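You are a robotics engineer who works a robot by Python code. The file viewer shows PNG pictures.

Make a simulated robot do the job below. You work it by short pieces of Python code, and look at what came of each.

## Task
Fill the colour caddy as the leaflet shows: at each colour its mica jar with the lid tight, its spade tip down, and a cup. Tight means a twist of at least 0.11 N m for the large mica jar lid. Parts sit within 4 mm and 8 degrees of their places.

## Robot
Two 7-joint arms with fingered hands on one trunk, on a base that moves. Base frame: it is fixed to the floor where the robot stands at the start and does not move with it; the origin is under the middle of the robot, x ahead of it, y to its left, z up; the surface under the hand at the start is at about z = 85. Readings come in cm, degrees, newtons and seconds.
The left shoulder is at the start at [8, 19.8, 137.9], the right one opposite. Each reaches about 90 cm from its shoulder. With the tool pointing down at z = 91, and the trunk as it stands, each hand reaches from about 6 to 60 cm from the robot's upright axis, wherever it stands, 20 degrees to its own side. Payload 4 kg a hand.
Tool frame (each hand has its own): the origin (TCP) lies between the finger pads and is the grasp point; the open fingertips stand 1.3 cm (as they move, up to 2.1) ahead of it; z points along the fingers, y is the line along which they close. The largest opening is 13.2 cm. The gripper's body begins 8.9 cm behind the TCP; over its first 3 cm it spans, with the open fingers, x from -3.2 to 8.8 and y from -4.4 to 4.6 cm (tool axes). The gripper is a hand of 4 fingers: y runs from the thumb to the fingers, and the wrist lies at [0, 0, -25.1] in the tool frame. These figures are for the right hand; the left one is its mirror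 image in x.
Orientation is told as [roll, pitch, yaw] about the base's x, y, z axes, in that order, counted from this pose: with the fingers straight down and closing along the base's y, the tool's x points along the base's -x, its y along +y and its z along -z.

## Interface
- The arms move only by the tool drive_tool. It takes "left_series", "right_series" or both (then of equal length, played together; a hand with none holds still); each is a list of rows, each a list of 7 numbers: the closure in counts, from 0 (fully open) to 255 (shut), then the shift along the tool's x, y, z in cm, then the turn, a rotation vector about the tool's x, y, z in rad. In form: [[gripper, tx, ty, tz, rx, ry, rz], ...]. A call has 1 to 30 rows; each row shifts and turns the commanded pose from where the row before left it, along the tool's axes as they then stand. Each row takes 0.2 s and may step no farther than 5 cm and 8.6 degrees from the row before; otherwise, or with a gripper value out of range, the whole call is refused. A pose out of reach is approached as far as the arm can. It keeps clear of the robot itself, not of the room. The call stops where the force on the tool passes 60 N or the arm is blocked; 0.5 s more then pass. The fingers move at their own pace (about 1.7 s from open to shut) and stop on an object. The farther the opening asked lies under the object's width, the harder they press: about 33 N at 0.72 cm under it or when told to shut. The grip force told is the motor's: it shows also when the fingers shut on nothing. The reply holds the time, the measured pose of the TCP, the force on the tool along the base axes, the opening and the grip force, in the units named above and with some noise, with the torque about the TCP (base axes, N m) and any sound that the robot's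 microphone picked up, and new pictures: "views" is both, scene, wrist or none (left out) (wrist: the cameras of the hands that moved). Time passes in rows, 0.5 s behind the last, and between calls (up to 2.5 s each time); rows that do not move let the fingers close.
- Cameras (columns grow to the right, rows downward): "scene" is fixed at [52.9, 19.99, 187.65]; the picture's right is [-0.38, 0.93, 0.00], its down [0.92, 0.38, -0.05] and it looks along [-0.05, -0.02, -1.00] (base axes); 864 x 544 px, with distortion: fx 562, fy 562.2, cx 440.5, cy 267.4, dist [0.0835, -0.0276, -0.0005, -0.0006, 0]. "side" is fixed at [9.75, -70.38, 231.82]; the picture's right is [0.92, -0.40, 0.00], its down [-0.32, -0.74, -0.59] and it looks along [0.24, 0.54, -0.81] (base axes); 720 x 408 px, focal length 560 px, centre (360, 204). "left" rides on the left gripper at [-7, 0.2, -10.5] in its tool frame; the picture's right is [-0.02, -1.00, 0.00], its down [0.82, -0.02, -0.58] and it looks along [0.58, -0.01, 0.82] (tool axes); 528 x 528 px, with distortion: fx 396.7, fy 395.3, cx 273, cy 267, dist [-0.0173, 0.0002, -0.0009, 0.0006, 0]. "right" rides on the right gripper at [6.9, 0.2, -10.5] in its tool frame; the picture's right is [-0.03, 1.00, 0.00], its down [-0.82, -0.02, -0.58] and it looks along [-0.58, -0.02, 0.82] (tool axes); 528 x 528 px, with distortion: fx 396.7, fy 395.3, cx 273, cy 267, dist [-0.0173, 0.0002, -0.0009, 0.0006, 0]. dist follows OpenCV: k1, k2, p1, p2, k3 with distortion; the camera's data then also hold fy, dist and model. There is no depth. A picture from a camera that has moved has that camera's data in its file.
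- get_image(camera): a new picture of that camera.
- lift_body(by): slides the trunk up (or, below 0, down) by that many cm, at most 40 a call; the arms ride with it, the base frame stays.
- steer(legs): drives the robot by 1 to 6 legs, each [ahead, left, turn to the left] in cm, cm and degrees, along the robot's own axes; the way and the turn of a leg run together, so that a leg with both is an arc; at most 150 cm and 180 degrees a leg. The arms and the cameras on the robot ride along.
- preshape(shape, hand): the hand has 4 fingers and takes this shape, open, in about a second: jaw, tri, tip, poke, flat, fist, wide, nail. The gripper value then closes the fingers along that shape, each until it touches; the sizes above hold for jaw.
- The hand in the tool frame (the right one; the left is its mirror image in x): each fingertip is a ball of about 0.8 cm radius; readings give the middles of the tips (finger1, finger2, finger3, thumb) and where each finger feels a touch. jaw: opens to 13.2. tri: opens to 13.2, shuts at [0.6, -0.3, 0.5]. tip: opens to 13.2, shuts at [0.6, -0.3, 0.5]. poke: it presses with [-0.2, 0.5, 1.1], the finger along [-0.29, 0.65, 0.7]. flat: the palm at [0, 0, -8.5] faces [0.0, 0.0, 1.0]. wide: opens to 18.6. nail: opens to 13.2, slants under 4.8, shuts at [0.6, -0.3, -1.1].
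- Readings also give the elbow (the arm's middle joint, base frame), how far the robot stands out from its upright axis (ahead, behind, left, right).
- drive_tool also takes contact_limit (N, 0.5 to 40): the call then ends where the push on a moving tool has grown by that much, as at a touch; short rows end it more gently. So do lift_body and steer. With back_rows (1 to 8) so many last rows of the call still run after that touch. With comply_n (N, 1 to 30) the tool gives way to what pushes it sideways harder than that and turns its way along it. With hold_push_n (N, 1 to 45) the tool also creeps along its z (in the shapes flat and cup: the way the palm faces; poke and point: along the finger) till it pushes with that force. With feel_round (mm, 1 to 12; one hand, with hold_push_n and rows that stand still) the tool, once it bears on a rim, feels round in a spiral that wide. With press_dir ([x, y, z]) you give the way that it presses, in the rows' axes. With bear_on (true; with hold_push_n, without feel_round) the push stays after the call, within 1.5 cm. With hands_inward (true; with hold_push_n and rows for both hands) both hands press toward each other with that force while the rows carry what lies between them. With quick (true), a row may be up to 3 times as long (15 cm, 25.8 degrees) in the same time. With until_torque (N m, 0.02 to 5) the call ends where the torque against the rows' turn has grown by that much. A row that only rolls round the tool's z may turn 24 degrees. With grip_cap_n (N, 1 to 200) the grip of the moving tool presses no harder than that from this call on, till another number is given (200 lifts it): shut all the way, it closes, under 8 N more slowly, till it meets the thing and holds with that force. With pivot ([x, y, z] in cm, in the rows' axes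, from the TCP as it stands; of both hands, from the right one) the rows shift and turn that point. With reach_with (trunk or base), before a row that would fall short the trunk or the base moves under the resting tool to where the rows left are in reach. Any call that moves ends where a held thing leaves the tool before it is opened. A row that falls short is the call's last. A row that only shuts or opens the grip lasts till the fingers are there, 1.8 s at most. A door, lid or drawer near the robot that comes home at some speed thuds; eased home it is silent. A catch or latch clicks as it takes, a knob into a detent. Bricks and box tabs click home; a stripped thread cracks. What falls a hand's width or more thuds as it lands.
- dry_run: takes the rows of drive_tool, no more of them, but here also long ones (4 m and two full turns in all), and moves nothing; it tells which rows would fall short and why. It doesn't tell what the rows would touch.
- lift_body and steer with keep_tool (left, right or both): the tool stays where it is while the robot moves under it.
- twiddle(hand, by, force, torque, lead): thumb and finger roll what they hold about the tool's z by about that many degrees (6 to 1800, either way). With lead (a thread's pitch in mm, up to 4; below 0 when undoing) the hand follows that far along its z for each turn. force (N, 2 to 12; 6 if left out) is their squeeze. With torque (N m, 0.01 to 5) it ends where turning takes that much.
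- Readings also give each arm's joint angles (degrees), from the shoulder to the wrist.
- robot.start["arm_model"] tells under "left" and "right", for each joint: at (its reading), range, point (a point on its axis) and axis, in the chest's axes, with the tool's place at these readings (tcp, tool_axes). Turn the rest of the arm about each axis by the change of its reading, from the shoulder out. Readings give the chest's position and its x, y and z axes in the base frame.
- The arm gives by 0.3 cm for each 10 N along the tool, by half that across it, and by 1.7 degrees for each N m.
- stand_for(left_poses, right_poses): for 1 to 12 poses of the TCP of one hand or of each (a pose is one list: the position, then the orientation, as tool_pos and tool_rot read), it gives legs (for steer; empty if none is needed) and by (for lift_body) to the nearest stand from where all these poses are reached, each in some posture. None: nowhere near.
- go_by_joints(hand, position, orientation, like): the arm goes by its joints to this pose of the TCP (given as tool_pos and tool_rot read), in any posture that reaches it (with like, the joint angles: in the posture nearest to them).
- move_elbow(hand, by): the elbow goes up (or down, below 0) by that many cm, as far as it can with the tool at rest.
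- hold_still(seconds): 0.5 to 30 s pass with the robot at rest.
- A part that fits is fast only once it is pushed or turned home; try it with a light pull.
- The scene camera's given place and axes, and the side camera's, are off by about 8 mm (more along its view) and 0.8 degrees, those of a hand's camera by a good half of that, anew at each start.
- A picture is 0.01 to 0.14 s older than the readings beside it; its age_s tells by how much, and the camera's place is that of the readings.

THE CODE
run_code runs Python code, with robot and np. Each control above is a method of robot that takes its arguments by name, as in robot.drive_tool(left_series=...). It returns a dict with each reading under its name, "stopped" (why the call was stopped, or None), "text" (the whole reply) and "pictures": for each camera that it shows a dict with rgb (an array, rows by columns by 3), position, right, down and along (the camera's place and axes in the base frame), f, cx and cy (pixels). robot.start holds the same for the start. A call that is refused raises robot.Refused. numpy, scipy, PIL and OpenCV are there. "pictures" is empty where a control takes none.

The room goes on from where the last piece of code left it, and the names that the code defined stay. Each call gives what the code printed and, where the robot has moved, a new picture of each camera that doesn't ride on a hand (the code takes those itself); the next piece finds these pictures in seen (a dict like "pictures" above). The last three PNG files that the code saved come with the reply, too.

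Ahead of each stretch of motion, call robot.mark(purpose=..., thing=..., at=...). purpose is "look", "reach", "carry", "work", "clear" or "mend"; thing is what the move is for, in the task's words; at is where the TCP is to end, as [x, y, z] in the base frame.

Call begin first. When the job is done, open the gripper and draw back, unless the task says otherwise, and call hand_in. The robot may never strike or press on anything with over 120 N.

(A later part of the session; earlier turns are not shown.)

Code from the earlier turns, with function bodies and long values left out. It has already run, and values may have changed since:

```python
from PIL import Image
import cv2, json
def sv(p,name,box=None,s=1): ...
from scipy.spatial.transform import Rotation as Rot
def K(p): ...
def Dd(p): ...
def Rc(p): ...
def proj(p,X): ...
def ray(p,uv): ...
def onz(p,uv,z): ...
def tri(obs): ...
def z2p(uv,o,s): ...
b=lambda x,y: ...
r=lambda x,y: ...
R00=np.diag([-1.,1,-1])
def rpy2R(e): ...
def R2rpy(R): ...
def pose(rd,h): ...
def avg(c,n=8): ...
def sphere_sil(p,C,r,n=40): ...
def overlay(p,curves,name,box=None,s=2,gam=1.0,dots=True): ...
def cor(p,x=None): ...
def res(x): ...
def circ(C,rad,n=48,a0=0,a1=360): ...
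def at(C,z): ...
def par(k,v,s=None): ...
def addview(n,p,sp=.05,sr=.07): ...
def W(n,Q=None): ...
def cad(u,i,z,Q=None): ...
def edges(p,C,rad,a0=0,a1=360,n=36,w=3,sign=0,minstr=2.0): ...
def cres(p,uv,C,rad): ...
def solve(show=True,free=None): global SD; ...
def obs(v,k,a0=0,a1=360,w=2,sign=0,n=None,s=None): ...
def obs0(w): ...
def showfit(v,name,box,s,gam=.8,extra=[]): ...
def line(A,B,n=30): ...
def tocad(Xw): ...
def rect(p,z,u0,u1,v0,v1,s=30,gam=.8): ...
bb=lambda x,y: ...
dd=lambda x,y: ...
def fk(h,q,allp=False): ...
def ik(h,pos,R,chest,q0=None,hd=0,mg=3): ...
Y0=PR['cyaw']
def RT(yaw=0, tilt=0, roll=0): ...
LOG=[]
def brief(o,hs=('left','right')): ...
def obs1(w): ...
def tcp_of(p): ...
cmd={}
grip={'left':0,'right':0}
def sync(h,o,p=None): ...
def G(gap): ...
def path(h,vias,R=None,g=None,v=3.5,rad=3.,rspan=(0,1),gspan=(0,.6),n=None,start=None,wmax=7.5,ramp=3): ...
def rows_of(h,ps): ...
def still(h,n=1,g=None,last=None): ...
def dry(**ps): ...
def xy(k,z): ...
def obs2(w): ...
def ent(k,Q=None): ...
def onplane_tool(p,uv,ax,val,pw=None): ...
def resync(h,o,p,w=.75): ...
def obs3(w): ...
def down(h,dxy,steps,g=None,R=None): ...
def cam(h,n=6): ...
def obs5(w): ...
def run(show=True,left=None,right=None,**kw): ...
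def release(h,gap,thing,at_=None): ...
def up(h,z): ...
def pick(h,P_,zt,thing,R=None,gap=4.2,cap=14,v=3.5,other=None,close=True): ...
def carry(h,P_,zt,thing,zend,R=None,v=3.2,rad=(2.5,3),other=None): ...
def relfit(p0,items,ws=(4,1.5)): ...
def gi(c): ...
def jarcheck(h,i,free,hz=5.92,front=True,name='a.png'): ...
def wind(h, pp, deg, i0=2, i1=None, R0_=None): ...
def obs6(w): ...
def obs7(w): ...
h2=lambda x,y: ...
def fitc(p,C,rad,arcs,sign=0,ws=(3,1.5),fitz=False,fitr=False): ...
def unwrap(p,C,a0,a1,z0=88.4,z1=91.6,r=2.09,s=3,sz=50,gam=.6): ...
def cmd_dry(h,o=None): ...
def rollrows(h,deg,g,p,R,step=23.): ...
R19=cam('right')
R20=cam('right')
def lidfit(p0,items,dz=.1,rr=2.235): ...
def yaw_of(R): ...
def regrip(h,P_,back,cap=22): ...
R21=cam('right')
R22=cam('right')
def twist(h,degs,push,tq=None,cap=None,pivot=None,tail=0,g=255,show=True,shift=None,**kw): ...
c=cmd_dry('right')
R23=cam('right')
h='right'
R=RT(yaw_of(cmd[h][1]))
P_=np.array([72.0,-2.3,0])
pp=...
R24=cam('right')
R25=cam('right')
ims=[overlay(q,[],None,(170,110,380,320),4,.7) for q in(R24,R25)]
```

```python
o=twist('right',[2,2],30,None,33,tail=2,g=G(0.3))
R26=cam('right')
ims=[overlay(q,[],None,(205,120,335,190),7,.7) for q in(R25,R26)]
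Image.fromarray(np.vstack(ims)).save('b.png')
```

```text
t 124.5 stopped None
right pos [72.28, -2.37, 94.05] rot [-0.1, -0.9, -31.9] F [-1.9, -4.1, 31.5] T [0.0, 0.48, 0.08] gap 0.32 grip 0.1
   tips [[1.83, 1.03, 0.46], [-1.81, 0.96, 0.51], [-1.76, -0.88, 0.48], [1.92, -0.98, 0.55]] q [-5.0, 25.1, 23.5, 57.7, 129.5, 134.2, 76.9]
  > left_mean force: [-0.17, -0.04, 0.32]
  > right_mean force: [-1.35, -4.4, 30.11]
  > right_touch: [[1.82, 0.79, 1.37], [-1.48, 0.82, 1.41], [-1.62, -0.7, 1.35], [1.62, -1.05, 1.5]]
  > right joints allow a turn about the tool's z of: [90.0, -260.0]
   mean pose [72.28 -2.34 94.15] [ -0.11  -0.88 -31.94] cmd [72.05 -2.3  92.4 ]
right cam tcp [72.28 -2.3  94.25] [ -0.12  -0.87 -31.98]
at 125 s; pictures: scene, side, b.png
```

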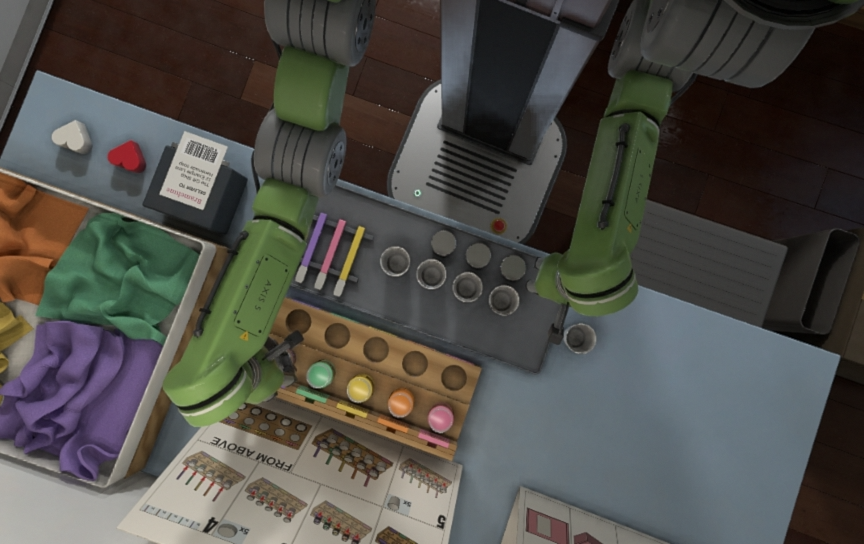

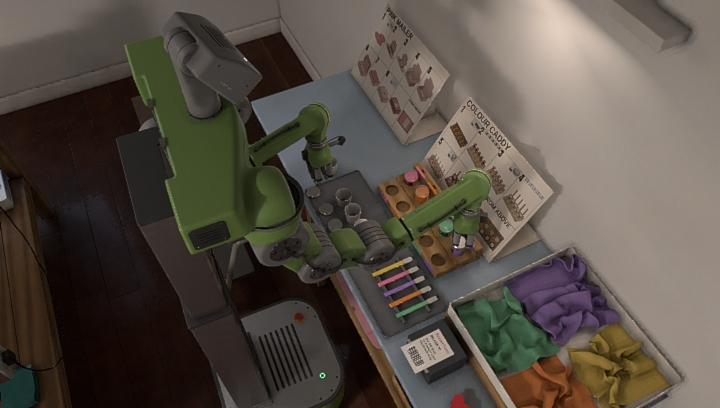

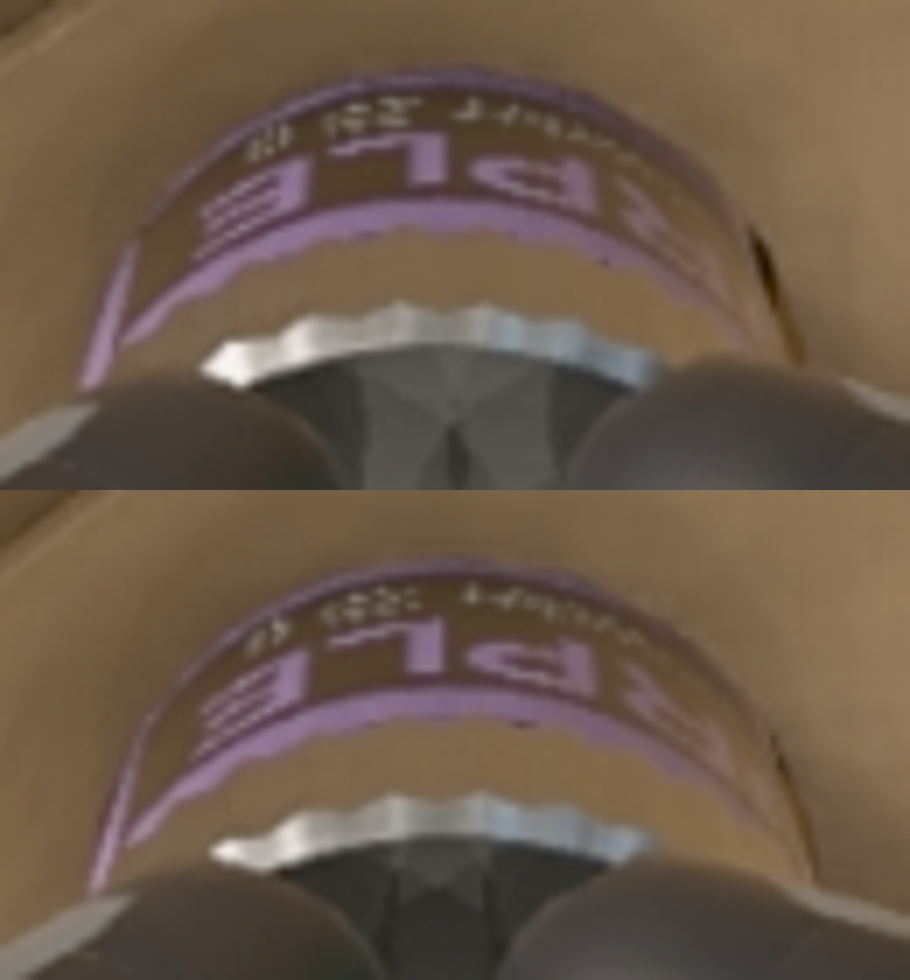

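```python
def toolcam(p0):
    t,R=tcp_of(p0); q=W(p0); Rz=R@R00.T   # a frame with z up that rides with the tool
    q=dict(q); M=Rc(q)@Rz; q['position']=(q['position']-t)@Rz; q['right'],q['down'],q['along']=M; return q
out=[]; ov=[]
for nm,q0,C0 in(('R20',R20,[.15,0,.1]),('R22',R22,[.15,0,.15]),('R23',R23,[.2,0,.2]),('R24',R24,[0,0,-1.5]),('R25',R25,[-.2,0,-1.6]),('R26',R26,[-.2,0,-1.6])):
    q=toolcam(q0); arcs=[(158,202),(65,110),(250,295),(-25,25)] if C0[2]>-1 else [(160,200),(-20,20),(40,75),(285,320)]
    if nm=='R24': arcs=[(174,186),(30,70),(290,330)]
    C,_,uv,e=fitc(q,C0,2.235,arcs,0,ws=(7,4,2,1.5),fitz=True); print(nm,C,round(e,2),'abs z',tcp_of(q0)[0][2]+C[2])
    ov.append(overlay(q,[circ(C,2.235),uv],None,(180,120,360,340),2.8,.7))
    out.append(np.vstack([unwrap(q,C,120,240,C[2]-1.15,C[2]+.2,2.235,9,60),unwrap(q,C,120,240,C[2]-2.6,C[2]-1.2,2.1,9,50)]))
Image.fromarray(np.vstack(out)).save('a.png'); Image.fromarray(np.vstack([np.hstack(ov[:3]),np.hstack(ov[3:])])).save('b.png')
```

```text
R20 [ 0.06 -0.09  0.46] 0.3 abs z 92.663303466416
R22 [ 0.16 -0.13  0.29] 0.23 abs z 92.62066756990106
R23 [ 0.16 -0.06  0.46] 0.31 abs z 92.5481428455327
R24 [ 0.07 -0.08 -1.42] 0.21 abs z 92.76409635206635
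R25 [ 0.07 -0.07 -1.99] 0.23 abs z 92.29645914281097
R26 [ 0.04 -0.   -1.9 ] 0.21 abs z 92.34792091381563
at 125 s; pictures: a.png, b.png
```

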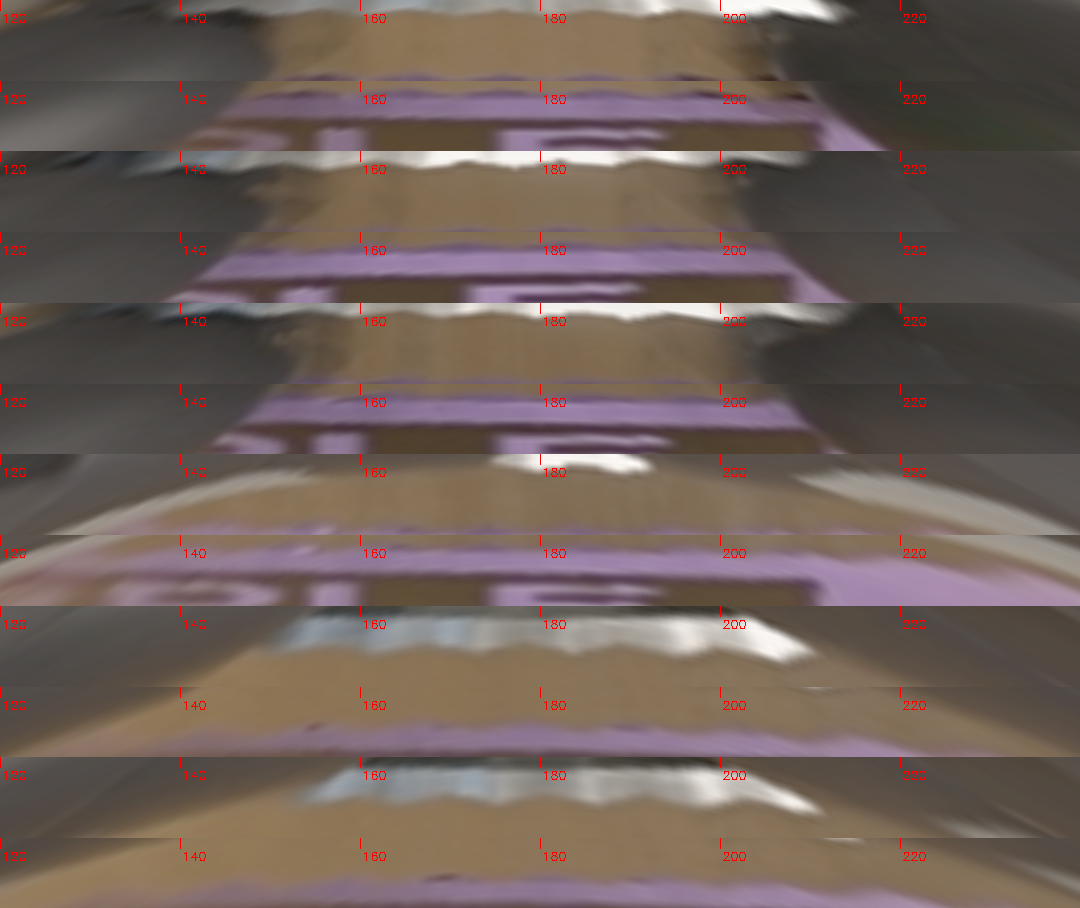

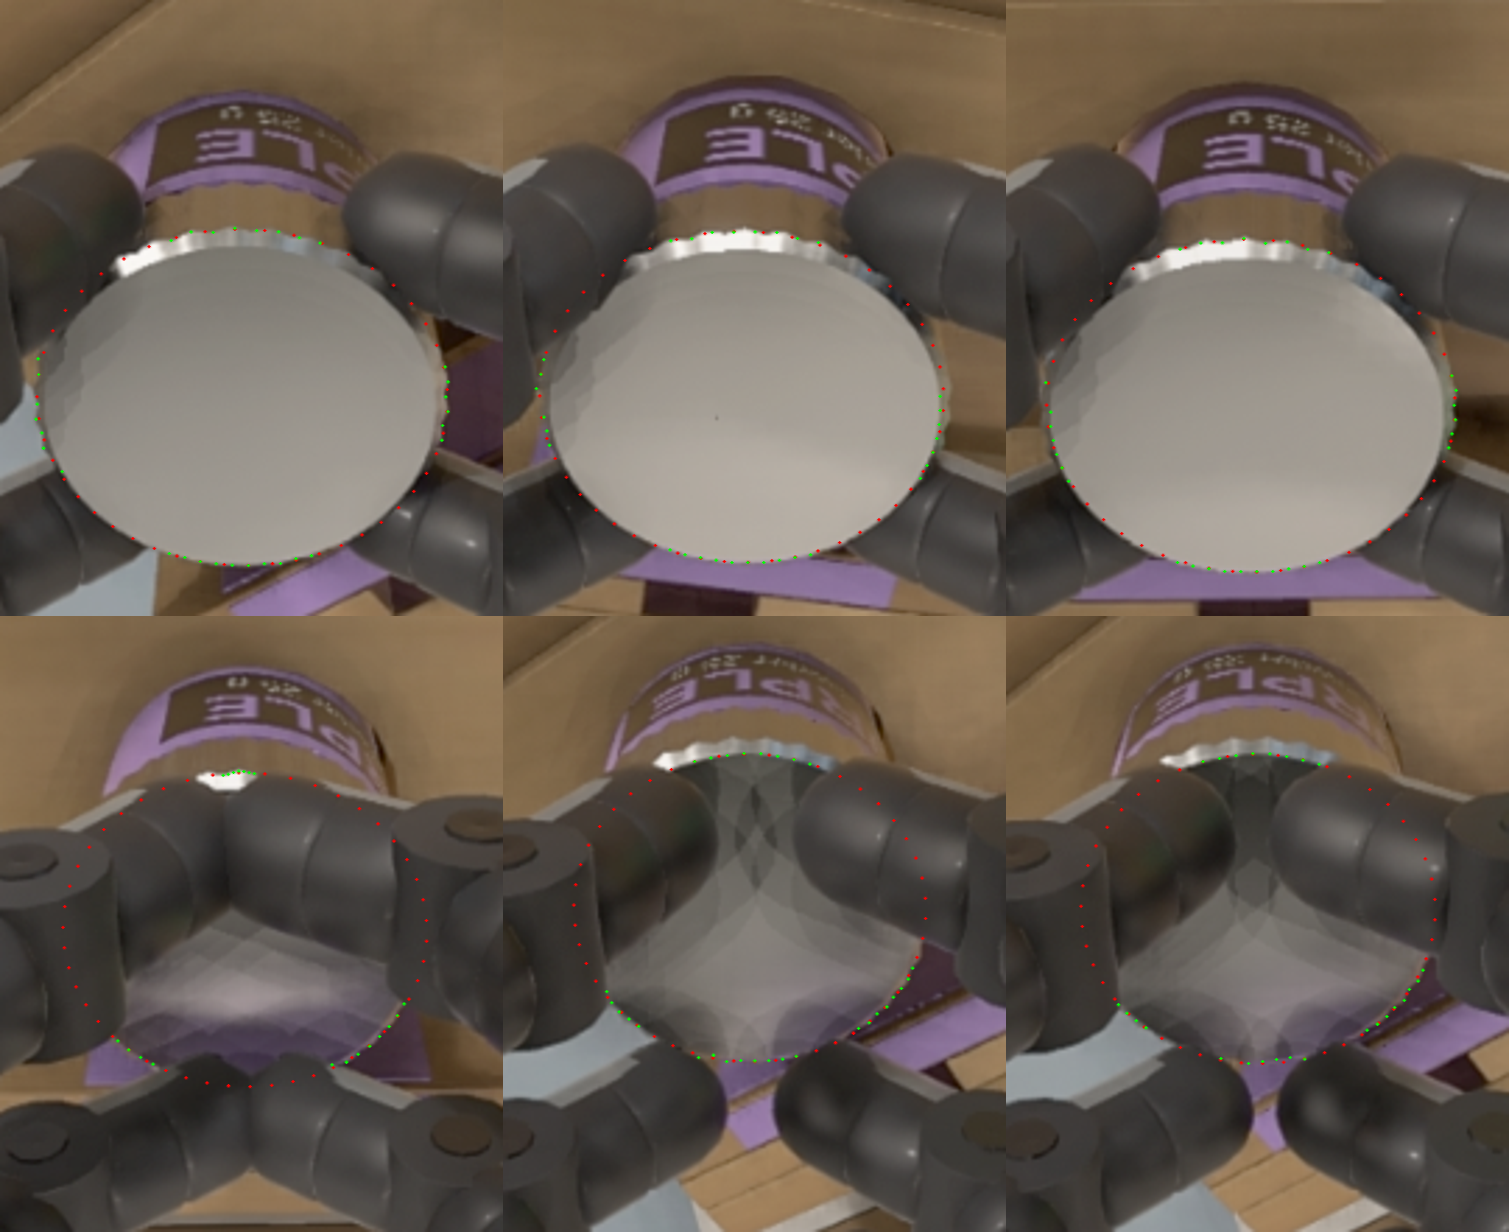

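```python
h='right'; R=RT(yaw_of(cmd[h][1])); P_=np.array([71.98,-2.3,0]); g=G(4.6)
pp=[(grip[h],at(P_,93.4),R),(grip[h],at(P_,94.5),R),(g,at(P_,94.5),R)]
pp+=rollrows(h,-(Y0+9-yaw_of(R)),g,at(P_,94.5),R); R=pp[-1][2]
pp+=[(g,at(P_,93.6),R),(g,at(P_,92.85),R),(g,at(P_,92.85),R),(255,at(P_,92.85),R)]
o=run(right=pp,grip_cap_n=22)
R27=cam('right')
o=twist('right',[0]*6+[3,5,5,3],32,None,22,tail=2)
R28=cam('right')
def lidphase(views,name='a.png'):
    out=[]
    for q0 in views:
        q=toolcam(q0); best=None
        for z0 in(-.3,0,.3):
            r_=fitc(q,[.1,-.07,z0],2.235,[(158,202),(65,110),(250,295),(-25,25)],0,ws=(4,2,1.5),fitz=True)
            if best is None or len(r_[2])/(r_[3]+.3)>len(best[2])/(best[3]+.3): best=r_
        C,_,uv,e=best; print('lid edge in hand',C,round(e,2),'abs z',round(tcp_of(q0)[0][2]+C[2],2))
        a=np.vstack([unwrap(q,C,130,230,C[2]-1.1,C[2]+.2,2.235,7,70),unwrap(q,C,130,230,C[2]-3.6,C[2]-1.1,2.1,7,70)])
        b_=overlay(q,[circ(C,2.235),uv],None,(180,120,360,340),2,.7); a=cv2.resize(a,(700,b_.shape[0]))
        out.append(np.hstack([a,b_]))
    Image.fromarray(np.vstack(out)).save(name)
lidphase([R27,R28])
```

```text
right rows 10 err [-0.08 -0.02  0.01] [-0.21 -0.45 -0.09]
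t 128.6 stopped None
right pos [71.9, -2.32, 92.86] rot [-0.3, -0.4, 11.5] F [-0.3, 0.4, -0.6] T [-0.02, -0.02, 0.02] gap 2.4 grip 22.1
   tips [[1.73, 1.83, 0.43], [-1.75, 1.87, 0.32], [-1.79, -1.86, 0.47], [1.95, -1.7, 0.35]] q [-5.0, 21.5, 28.2, 54.8, 132.1, 131.0, 35.8]
  > left_mean force: [-0.07, -0.15, -0.18]
  > right_mean force: [-0.1, -0.02, 0.17]
  > right_touch: [[1.49, 1.5, 0.44], [-1.56, 1.68, 0.43], [-1.5, -1.58, 0.44], [1.65, -1.41, 0.31]]
  > right joints allow a turn about the tool's z of: [140.0, -220.0]
right cam tcp [71.85 -2.31 92.85] [-0.27 -0.35 11.48]
t 131.3 stopped None
right pos [72.16, -2.13, 92.33] rot [-0.2, -1.7, -4.1] F [-2.1, -0.4, 31.3] T [0.0, 0.1, 0.23] gap 2.57 grip 22.1
   tips [[1.81, 1.73, 0.35], [-1.8, 1.92, 0.22], [-1.8, -1.88, 0.38], [1.95, -1.7, 0.35]] q [-5.1, 23.3, 24.2, 56.2, 133.9, 128.0, 53.4]
  > left_mean force: [0.56, 0.31, -0.15]
  > right_mean force: [-1.91, -0.67, 31.58]
  > right_touch: [[1.5, 1.31, 0.32], [-1.55, 1.33, 0.28], [-1.52, -1.55, 0.32], [1.72, -1.42, 0.42]]
  > right joints allow a turn about the tool's z of: [120.0, -230.0]
   mean pose [72.18 -2.1  92.31] [-0.17 -1.65 -4.13] cmd [71.94 -2.3  90.43]
right cam tcp [72.21 -2.07 92.3 ] [-0.14 -1.6  -4.15]
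lid edge in hand [ 0.18 -0.03 -0.08] 0.46 abs z 92.77
lid edge in hand [ 0.21 -0.    0.24] 0.36 abs z 92.54
at 131 s; pictures: scene, side, a.png
```

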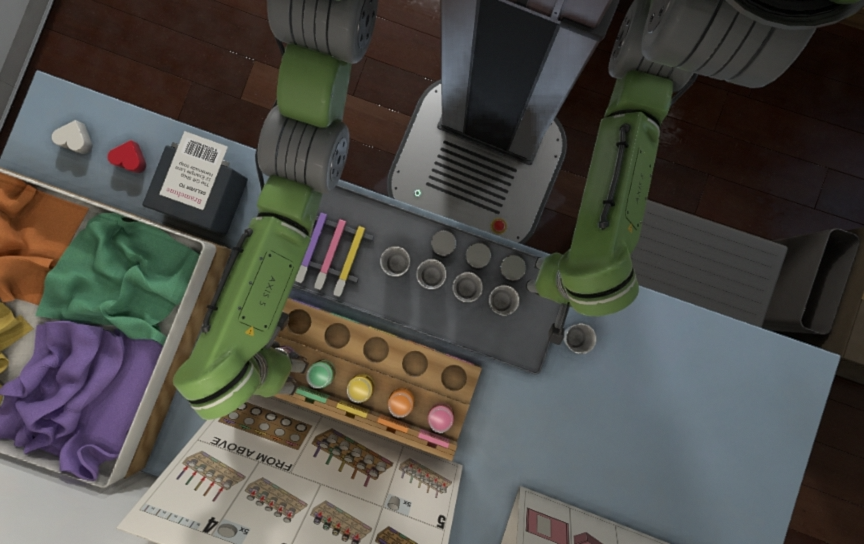

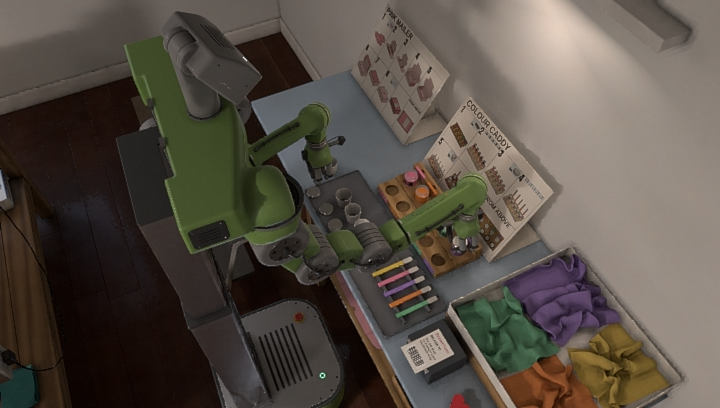

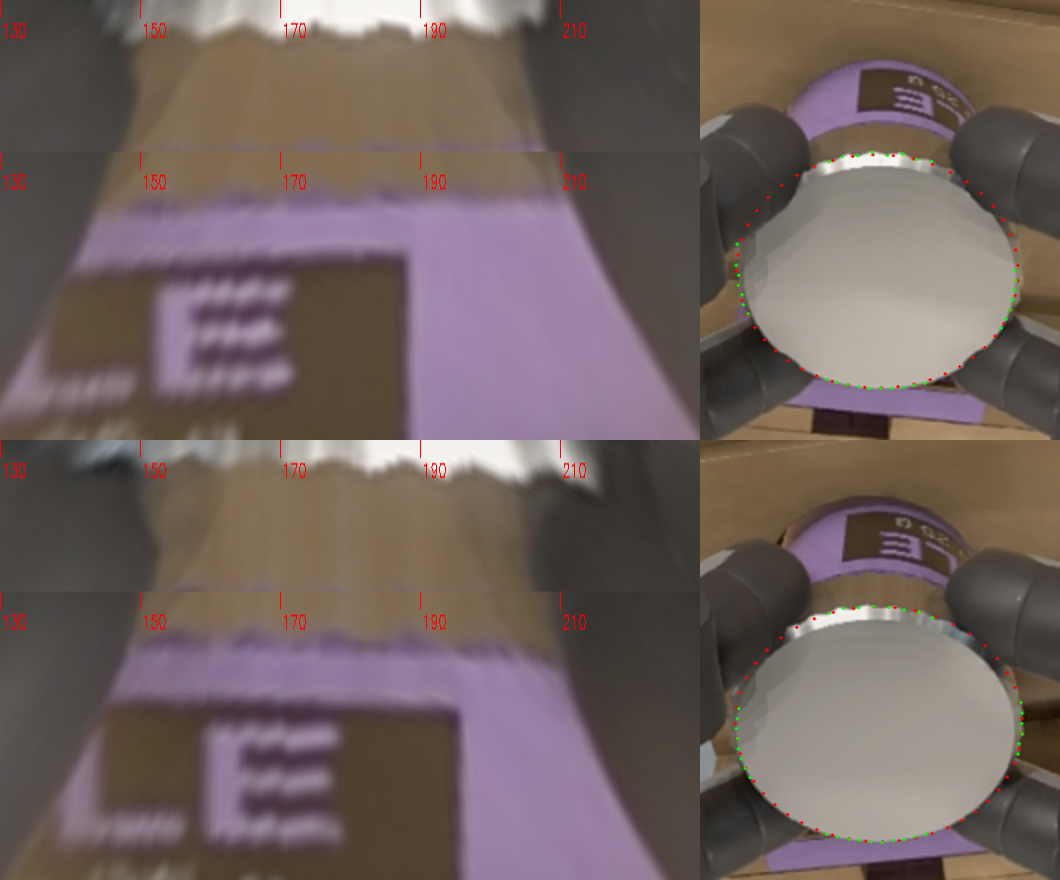

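```python
def leave_lid(h,thing,zfree=92.6):
    robot.mark(purpose='clear',thing=thing,at=list(up(h,zfree)))
    p0=cmd[h][0]; R=RT(yaw_of(cmd[h][1])); P1=up(h,zfree)
    return run(False,**{h:[(255,(p0+P1)/2,cmd[h][1]),(255,P1,R),(G(4.6),P1,R)]})
def goto_lid(h,k,yaw,off=(0,0),thing='jar lid',zt=96.5):
    P_=xy(k,87.5)+np.r_[off,0]; robot.mark(purpose='reach',thing=thing,at=list(at(P_,86.85)))
    deg=-((yaw-yaw_of(cmd[h][1])+90)%360-90); nr=int(np.ceil(abs(deg)/8.4))+1
    pp=path(h,[up(h,zt),at(P_,zt-1.5),at(P_,92.3)],g=G(4.6),n=max(nr+2,15),rad=2.5,ramp=2)
    pp[-1]=(pp[-1][0],at(P_,92.3),pp[-1][2]); pp=wind(h,pp,deg,2); R=pp[-1][2]
    pp+=[(G(4.6),at(P_,z),R) for z in(90.6,89.1,88.0,87.5)]
    if len(pp)>30: o=run(False,**{h:pp[:-4]}); pp=pp[-4:]
    o=run(**{h:pp}); 
    if 'out of reach' in o['text']: return o
    return run(**{h:down(h,[0,0],[.15,.12,.1,.1,.1,.1,.1,.1,.1])},contact_limit=2.5)
def close_lid(h,dxy=(0,0)):
    p_,R_=cmd[h]; p_=p_+np.r_[dxy,.02]
    return run(**{h:[(grip[h],p_,R_),(255,p_,R_)]},grip_cap_n=12)
def lid_in_hand(p0,z0s=(-.3,0,.3),name=None):
    q=toolcam(p0); best=None; front=q['position'][0]<0; A=180 if front else 0
    for z0 in z0s:
        r_=fitc(q,[0,0,z0],2.235,[(A-22,A+22),(A+70,A+115),(A-115,A-70),(A+155,A+205)],0,ws=(5,2.5,1.5),fitz=True)
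        if best is None or len(r_[2])/(r_[3]+.3)>len(best[2])/(best[3]+.3): best=r_
    C,_,uv,e=best; Rz=tcp_of(p0)[1]@R00.T
    if name: overlay(q,[circ(C,2.235),uv],name,(150,100,400,340),3,.7)
    print('lid edge from TCP (base axes)',Rz@C,round(e,2)); return Rz@C,uv
o=leave_lid('right','lid of the purple mica jar')
o=goto_lid('right','l1',Y0+180,thing='lid for the green mica jar')
R29=cam('right'); overlay(W(R29),[circ(*ent(k)) for k in('l1','l2','c1')],'a.png',s=1.5,gam=.7)
```

```text
right rows 30 err [-0.07 -0.02 -0.23] [-0.48 -0.42 -0.09]
t 139.7 stopped None
right pos [42.8, 15.51, 87.27] rot [0.5, 0.4, -177.5] F [-0.3, -0.5, 0.0] T [-0.01, 0.0, -0.01] gap 4.77 grip 0.1
   tips [[1.77, 3.1, 0.56], [-1.76, 3.11, 0.48], [-1.84, -3.09, 0.48], [1.81, -3.09, 0.46]] q [-44.7, -37.2, 66.3, 69.5, 137.2, 122.2, -90.1]
  > right joints allow a turn about the tool's z of: [270.0, -90.0]
right rows 9 err [ 0.06  0.09 -0.  ] [-0.39 -0.43 -0.01]
t 141.4 stopped stopped in row 6 (right hand): the force on the tool changed by as much as was asked; the commanded pose now lies on the row's line, as far along as the tool got
right pos [42.96, 15.62, 86.93] rot [0.4, 0.4, -177.5] F [-0.3, 0.0, 0.7] T [0.04, 0.02, 0.0] gap 4.77 grip 0.0
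   tips [[1.77, 3.1, 0.56], [-1.76, 3.11, 0.48], [-1.84, -3.09, 0.48], [1.81, -3.09, 0.46]] q [-44.6, -36.7, 65.6, 69.3, 137.7, 121.5, -89.8]
  > right_touch: [-, -, [-2.1, -3.12, 1.41], -]
  > right joints allow a turn about the tool's z of: [270.0, -90.0]
  > stopped in row 6 (right hand): the force on the tool changed by as much as was asked; the commanded pose now lies on the row's line, as far along as the tool got
right cam tcp [42.89 15.61 86.79] [   0.43    0.41 -177.33]
at 141 s; pictures: scene, side, a.png
```

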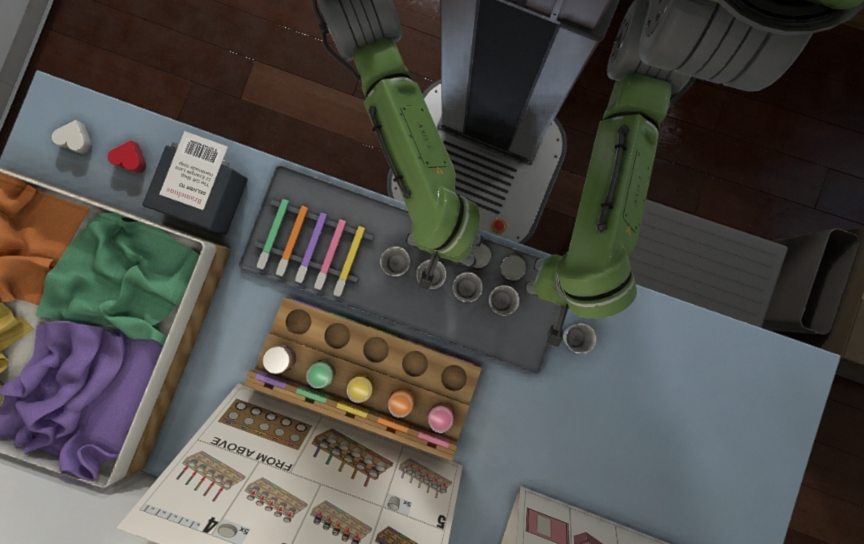

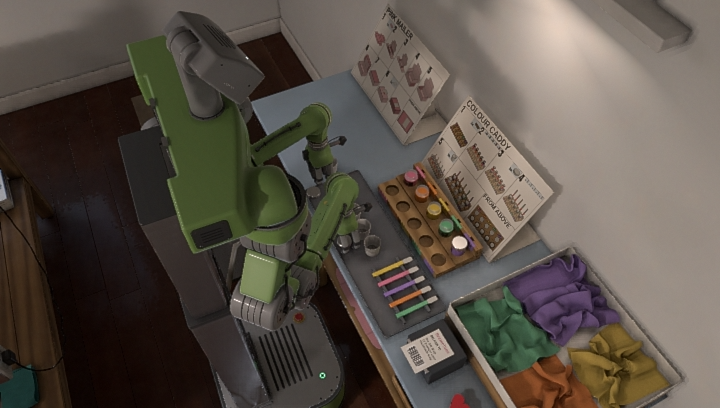

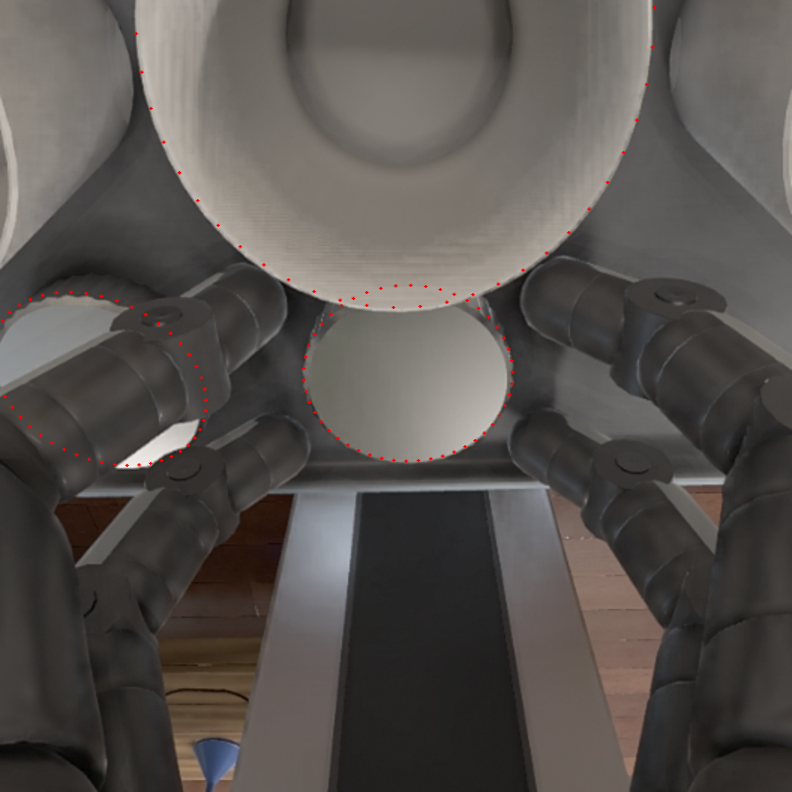

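```python
def level(h,o,p):
    cmd[h]=(cmd[h][0],Rot.from_matrix([pose(o,h)[1],tcp_of(p)[1]]).mean().as_matrix())
def carry_lid(h,i,yaw,thing,zt=96):
    robot.mark(purpose='carry',thing=thing,at=list(cad(0,i,93.0)))
    y0=yaw_of(cmd[h][1]); pp=path(h,[up(h,zt-.5),cad(0,i,zt),cad(0,i,94.3)],v=3.3,rad=[3,1.6],ramp=4)
    pp=wind(h,pp,-((yaw-y0+180)%360-180),5,R0_=RT(y0))
    return run(**{h:pp})
def wall_items(): return [line(cad(u,-.4,91.38),cad(u,4.4,91.38),200) for u in(3.2,4.17,4.83)]
def lidcheck(h,i,items,name='a.png'):
    p0=cam(h); p,E=relfit(p0,items,ws=(3,1.5)); t=tcp_of(p0)[0]+p['position']-W(p0)['position']
    C,uv=lid_in_hand(p0); A=np.degrees(np.arctan2(*(p['position']-t)[[1,0]]))
    Cn,_,uvn,e=fitc(p,cad(0,i,91.55),1.89,[(A-35,A+35)],0,ws=(2.5,1.5))
    d=cad(0,i,0)-(t+C); print('tcp',t,'lid',t+C,'neck',Cn,round(e,2),'lid to hole axis',d[:2],'to neck',(Cn-t-C)[:2])
    overlay(p,E+[uv,uvn,circ(t+C,2.235),circ(Cn,1.89)]+[circ(*(ent(k[0]) if isinstance(k[0],str) else k[0])) for k in items]+wall_items(),name,(0,0,450,350),2.6,.7)
    return d[:2],(Cn-t-C)[:2],p0
level('right',o,R29)
o=close_lid('right',[0,-.04])
if o['right_finger_gap']>2 and o['right_finger_force']>5:
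    o=carry_lid('right',1,Y0+222,'lid of the green mica jar')
    d1,d2,R30=lidcheck('right',1,[('f2',-200,100,1),('f1',60,160,1),('b1',-10,100,1)])
```

```text
right rows 2 err [ 0.13 -0.12 -0.05] [ 0.01  0.11 -0.08]
t 142.9 stopped None
right pos [43.0, 15.37, 86.83] rot [0.4, 0.3, -177.5] F [0.4, -0.4, -1.0] T [-0.02, 0.0, 0.01] gap 2.76 grip 11.7
   tips [[1.81, 1.92, 0.52], [-1.82, 2.06, 0.4], [-1.82, -2.03, 0.46], [1.86, -2.12, 0.52]] q [-44.5, -36.9, 65.6, 69.4, 137.7, 121.4, -89.8]
  > right_touch: [[1.48, 1.53, 0.36], [-1.45, 1.53, 0.32], [-1.51, -1.71, 0.4], [1.44, -1.69, 0.29]]
  > right joints allow a turn about the tool's z of: [270.0, -90.0]
right rows 15 err [ 0.12  0.02 -0.09] [0.28 0.14 0.11]
t 146.6 stopped None
right pos [71.79, 4.92, 94.21] rot [-0.3, 0.1, -135.3] F [0.1, -0.9, -0.1] T [0.01, 0.02, 0.01] gap 2.81 grip 12.1
   tips [[1.78, 1.8, 0.3], [-1.86, 1.84, 0.37], [-1.75, -1.94, 0.4], [1.86, -1.94, 0.45]] q [-12.4, 17.5, 55.2, 22.7, 141.0, 117.2, -161.5]
  > right_touch: [[1.55, 1.52, 0.25], [-1.52, 1.53, 0.31], [-1.49, -1.62, 0.28], [1.56, -1.64, 0.27]]
  > right joints allow a turn about the tool's z of: [340.0, -10.0]
right cam tcp [71.73  4.96 94.21] [  -0.22    0.15 -135.35]
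view shift [0.01 0.04 0.09 0.02 0.   0.39] med 0.12 n 40
lid edge from TCP (base axes) [-0.1  -0.03 -0.02] 0.32
tcp [71.67  4.9  94.17] lid [71.58  4.87 94.15] neck [71.66  4.9  91.55] 0.21 lid to hole axis [0.09 0.03] to neck [0.08 0.03]
at 147 s; pictures: scene, side, a.png
```

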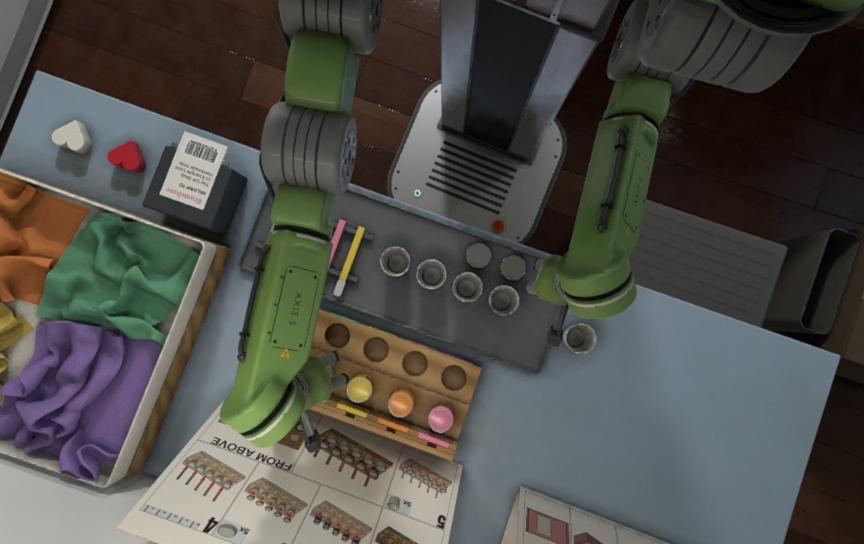

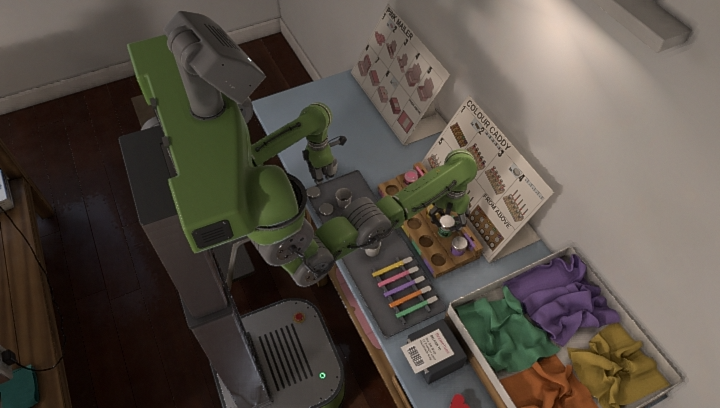

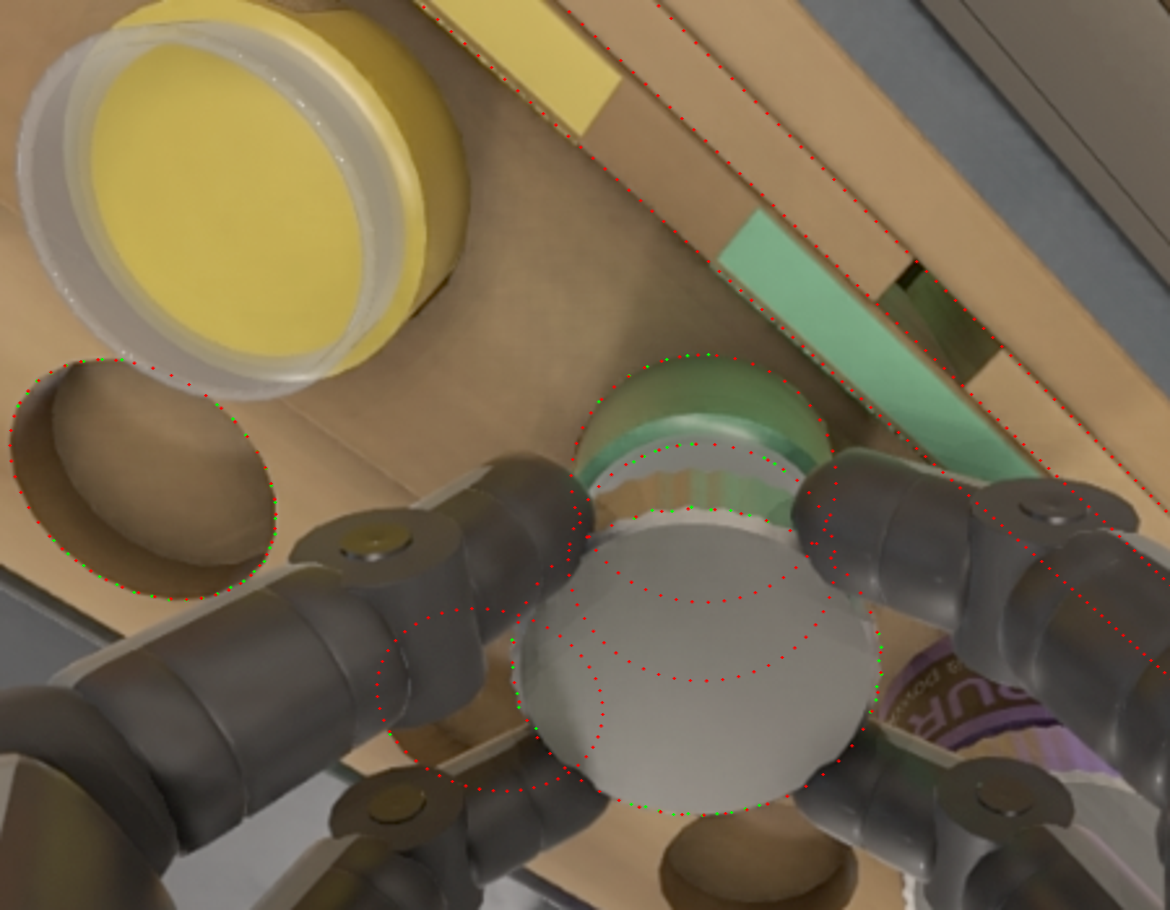

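```python
o=run(right=down('right',d2,[.15,.2,.15,.15,.15,.15,.15,.15,.12,.12,.12]),contact_limit=3)
z0=cmd['right'][0][2]
robot.mark(purpose='work',thing='lid of the green mica jar',at=list(cad(0,1,92.6)))
o=twist('right',[0,0,0,6]+[13]*25+[5],11,.12,18,[-.1,.03,0])
R31=cam('right'); C,_=lid_in_hand(R31,name='a.png')
```

```text
right rows 11 err [ 0.13 -0.1   0.  ] [0.3  0.11 0.12]
t 149.0 stopped stopped in row 10 (right hand): the force on the tool changed by as much as was asked; the commanded pose now lies on the row's line, as far along as the tool got
right pos [71.85, 4.83, 93.17] rot [-0.3, 0.1, -135.3] F [-1.0, -0.7, 0.7] T [0.0, 0.01, -0.02] gap 2.8 grip 12.0
   tips [[1.78, 1.8, 0.3], [-1.86, 1.84, 0.37], [-1.75, -1.94, 0.4], [1.86, -1.94, 0.45]] q [-12.4, 18.2, 53.2, 22.8, 142.0, 115.4, -160.6]
  > right_touch: [[1.5, 1.53, 0.28], [-1.47, 1.47, 0.26], [-1.48, -1.52, 0.33], [1.6, -1.61, 0.26]]
  > right joints allow a turn about the tool's z of: [340.0, -10.0]
  > stopped in row 10 (right hand): the force on the tool changed by as much as was asked; the commanded pose now lies on the row's line, as far along as the tool got
t 155.5 stopped None
right pos [71.9, 5.0, 92.68] rot [0.1, 0.2, -111.2] F [-1.2, -2.3, 11.6] T [0.0, 0.0, 0.05] gap 2.79 grip 18.1
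   tips [[1.78, 1.8, 0.3], [-1.83, 1.77, 0.41], [-1.86, -1.89, 0.39], [1.9, -1.85, 0.18]] q [-12.5, 30.2, 13.2, 61.5, 131.7, 132.1, 165.4]
  > right_touch: [[1.44, 1.38, 0.34], [-1.43, 1.51, 0.33], [-1.52, -1.58, 0.38], [1.48, -1.54, 0.29]]
  > right joints allow a turn about the tool's z of: [0.0, -350.0]
   mean pose [71.88  4.97 92.67] [   0.13    0.18 -111.19] cmd [71.79  4.89 92.15]
right cam tcp [71.86  4.95 92.66] [   0.16    0.16 -111.17]
lid edge from TCP (base axes) [-0.05 -0.1   0.14] 0.22
at 156 s; pictures: scene, side, a.png
```

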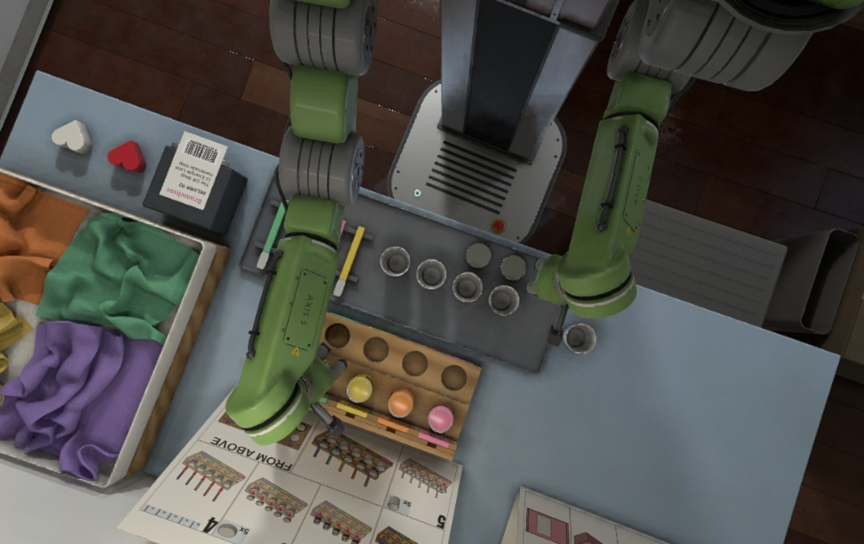

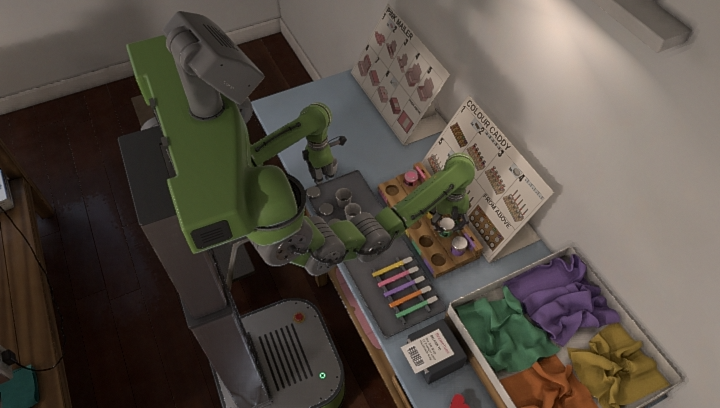

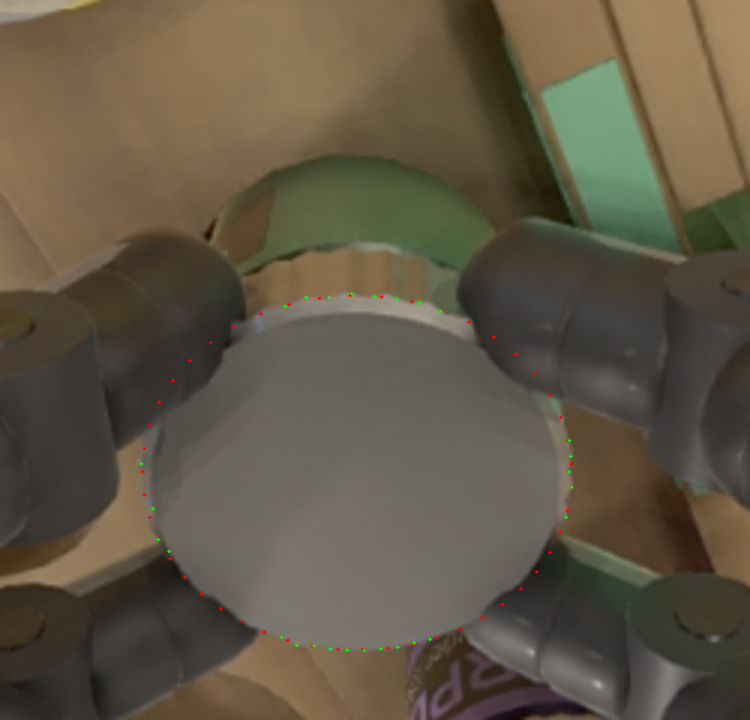

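```python
def regrip(h,P_,back,cap=22,zfree=92.76):
    p0,R=cmd[h]; P_=np.array(P_,float); g=G(4.6); R1_=RT(yaw_of(R)); P1=np.r_[p0[:2],zfree]
    pp=[(255,P1,R),(G(3.7),P1,R),(g,P_+[0,0,.6],R1_)]
    pp+=rollrows(h,-back,g,P_+[0,0,.6],R1_); R=pp[-1][2]
    pp+=[(G(4.2),P_,R),(G(4.2),P_,R),(255,P_,R)]
    return run(**{h:pp},grip_cap_n=cap)
def tighten(h,i,a1=122,a2=(3,6,6,6,6,3)):
    n=int(np.ceil(a1/13)); o=twist(h,[0,0]+[a1/n]*n,12,None,22,[-.08 if h=='right' else .08,0,0]); A_=cam(h)
    o=twist(h,[0]*4+list(a2),32,None,22,tail=2); B_=cam(h)
    return o,A_,B_
o=regrip('right',cad(0,1,92.92)+[-.03,0,0],Y0+148+111.3)
R32=cam('right')
o,R33,R34=tighten('right',1)
Image.fromarray(np.vstack([unwrap(W(q),cad(0,1,0),0,360) for q in(R31,R32,R33,R34)])).save('b.png')
lidphase([R33,R34])
```

```text
right rows 19 err [ 0.01 -0.01 -0.02] [ 0.15  0.26 -0.38]
t 161.6 stopped None
right pos [71.65, 4.89, 92.9] rot [0.0, -0.3, 150.1] F [-0.5, 0.0, 0.4] T [-0.01, -0.07, -0.04] gap 2.63 grip 15.8
   tips [[1.78, 2.05, 0.52], [-1.83, 1.77, 0.41], [-1.86, -1.89, 0.39], [1.75, -1.96, 0.58]] q [-12.6, 18.9, 43.3, 36.4, 137.9, 122.4, -89.7]
  > left_mean force: [-0.04, 0.1, 0.07]
  > right_mean force: [0.1, -0.07, 0.26]
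  > right_touch: [[1.5, 1.64, 0.51], [-1.47, 1.38, 0.42], [-1.37, -1.57, 0.43], [1.64, -1.64, 0.47]]
  > right joints allow a turn about the tool's z of: [270.0, -90.0]
right cam tcp [71.52  4.87 92.86] [  0.03  -0.25 150.01]
t 164.5 stopped None
right pos [71.73, 4.93, 92.39] rot [-0.3, -0.2, 28.8] F [1.1, -1.2, 11.8] T [-0.04, 0.05, 0.06] gap 2.64 grip 21.9
   tips [[1.83, 1.88, 0.43], [-1.87, 1.67, 0.4], [-1.75, -1.81, 0.35], [1.98, -1.89, 0.37]] q [-12.7, 24.0, 27.5, 50.8, 134.3, 127.7, 28.4]
  > right_touch: [[1.6, 1.75, 0.41], [-1.59, 1.37, 0.43], [-1.49, -1.45, 0.34], [1.69, -1.59, 0.38]]
  > right joints allow a turn about the tool's z of: [140.0, -210.0]
   mean pose [71.67  4.96 92.41] [-0.25 -0.13 28.81] cmd [71.42  4.93 91.79]
right cam tcp [71.6   5.   92.44] [-0.21 -0.06 28.82]
t 167.2 stopped None
right pos [71.88, 4.99, 92.21] rot [0.3, -1.0, -1.1] F [-1.0, -1.1, 31.6] T [-0.02, 0.05, 0.21] gap 2.66 grip 21.5
   tips [[1.83, 1.88, 0.43], [-1.77, 1.79, 0.26], [-1.75, -1.81, 0.35], [1.87, -1.88, 0.37]] q [-12.6, 25.9, 23.0, 53.5, 135.1, 126.9, 58.8]
  > left_mean force: [0.33, -0.14, -0.36]
  > right_mean force: [-1.12, -0.87, 31.47]
  > right_touch: [[1.58, 1.64, 0.42], [-1.66, 1.39, 0.25], [-1.42, -1.53, 0.35], [1.73, -1.61, 0.45]]
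  > right joints allow a turn about the tool's z of: [110.0, -240.0]
   mean pose [71.83  5.03 92.15] [ 0.26 -0.97 -1.08] cmd [71.47  4.93 90.28]
right cam tcp [71.79  5.08 92.09] [ 0.22 -0.94 -1.06]
lid edge in hand [ 0.37 -0.07 -0.21] 0.12 abs z 92.23
lid edge in hand [ 0.41 -0.06 -0.01] 0.31 abs z 92.09
at 167 s; pictures: scene, side, b.png, a.png
```

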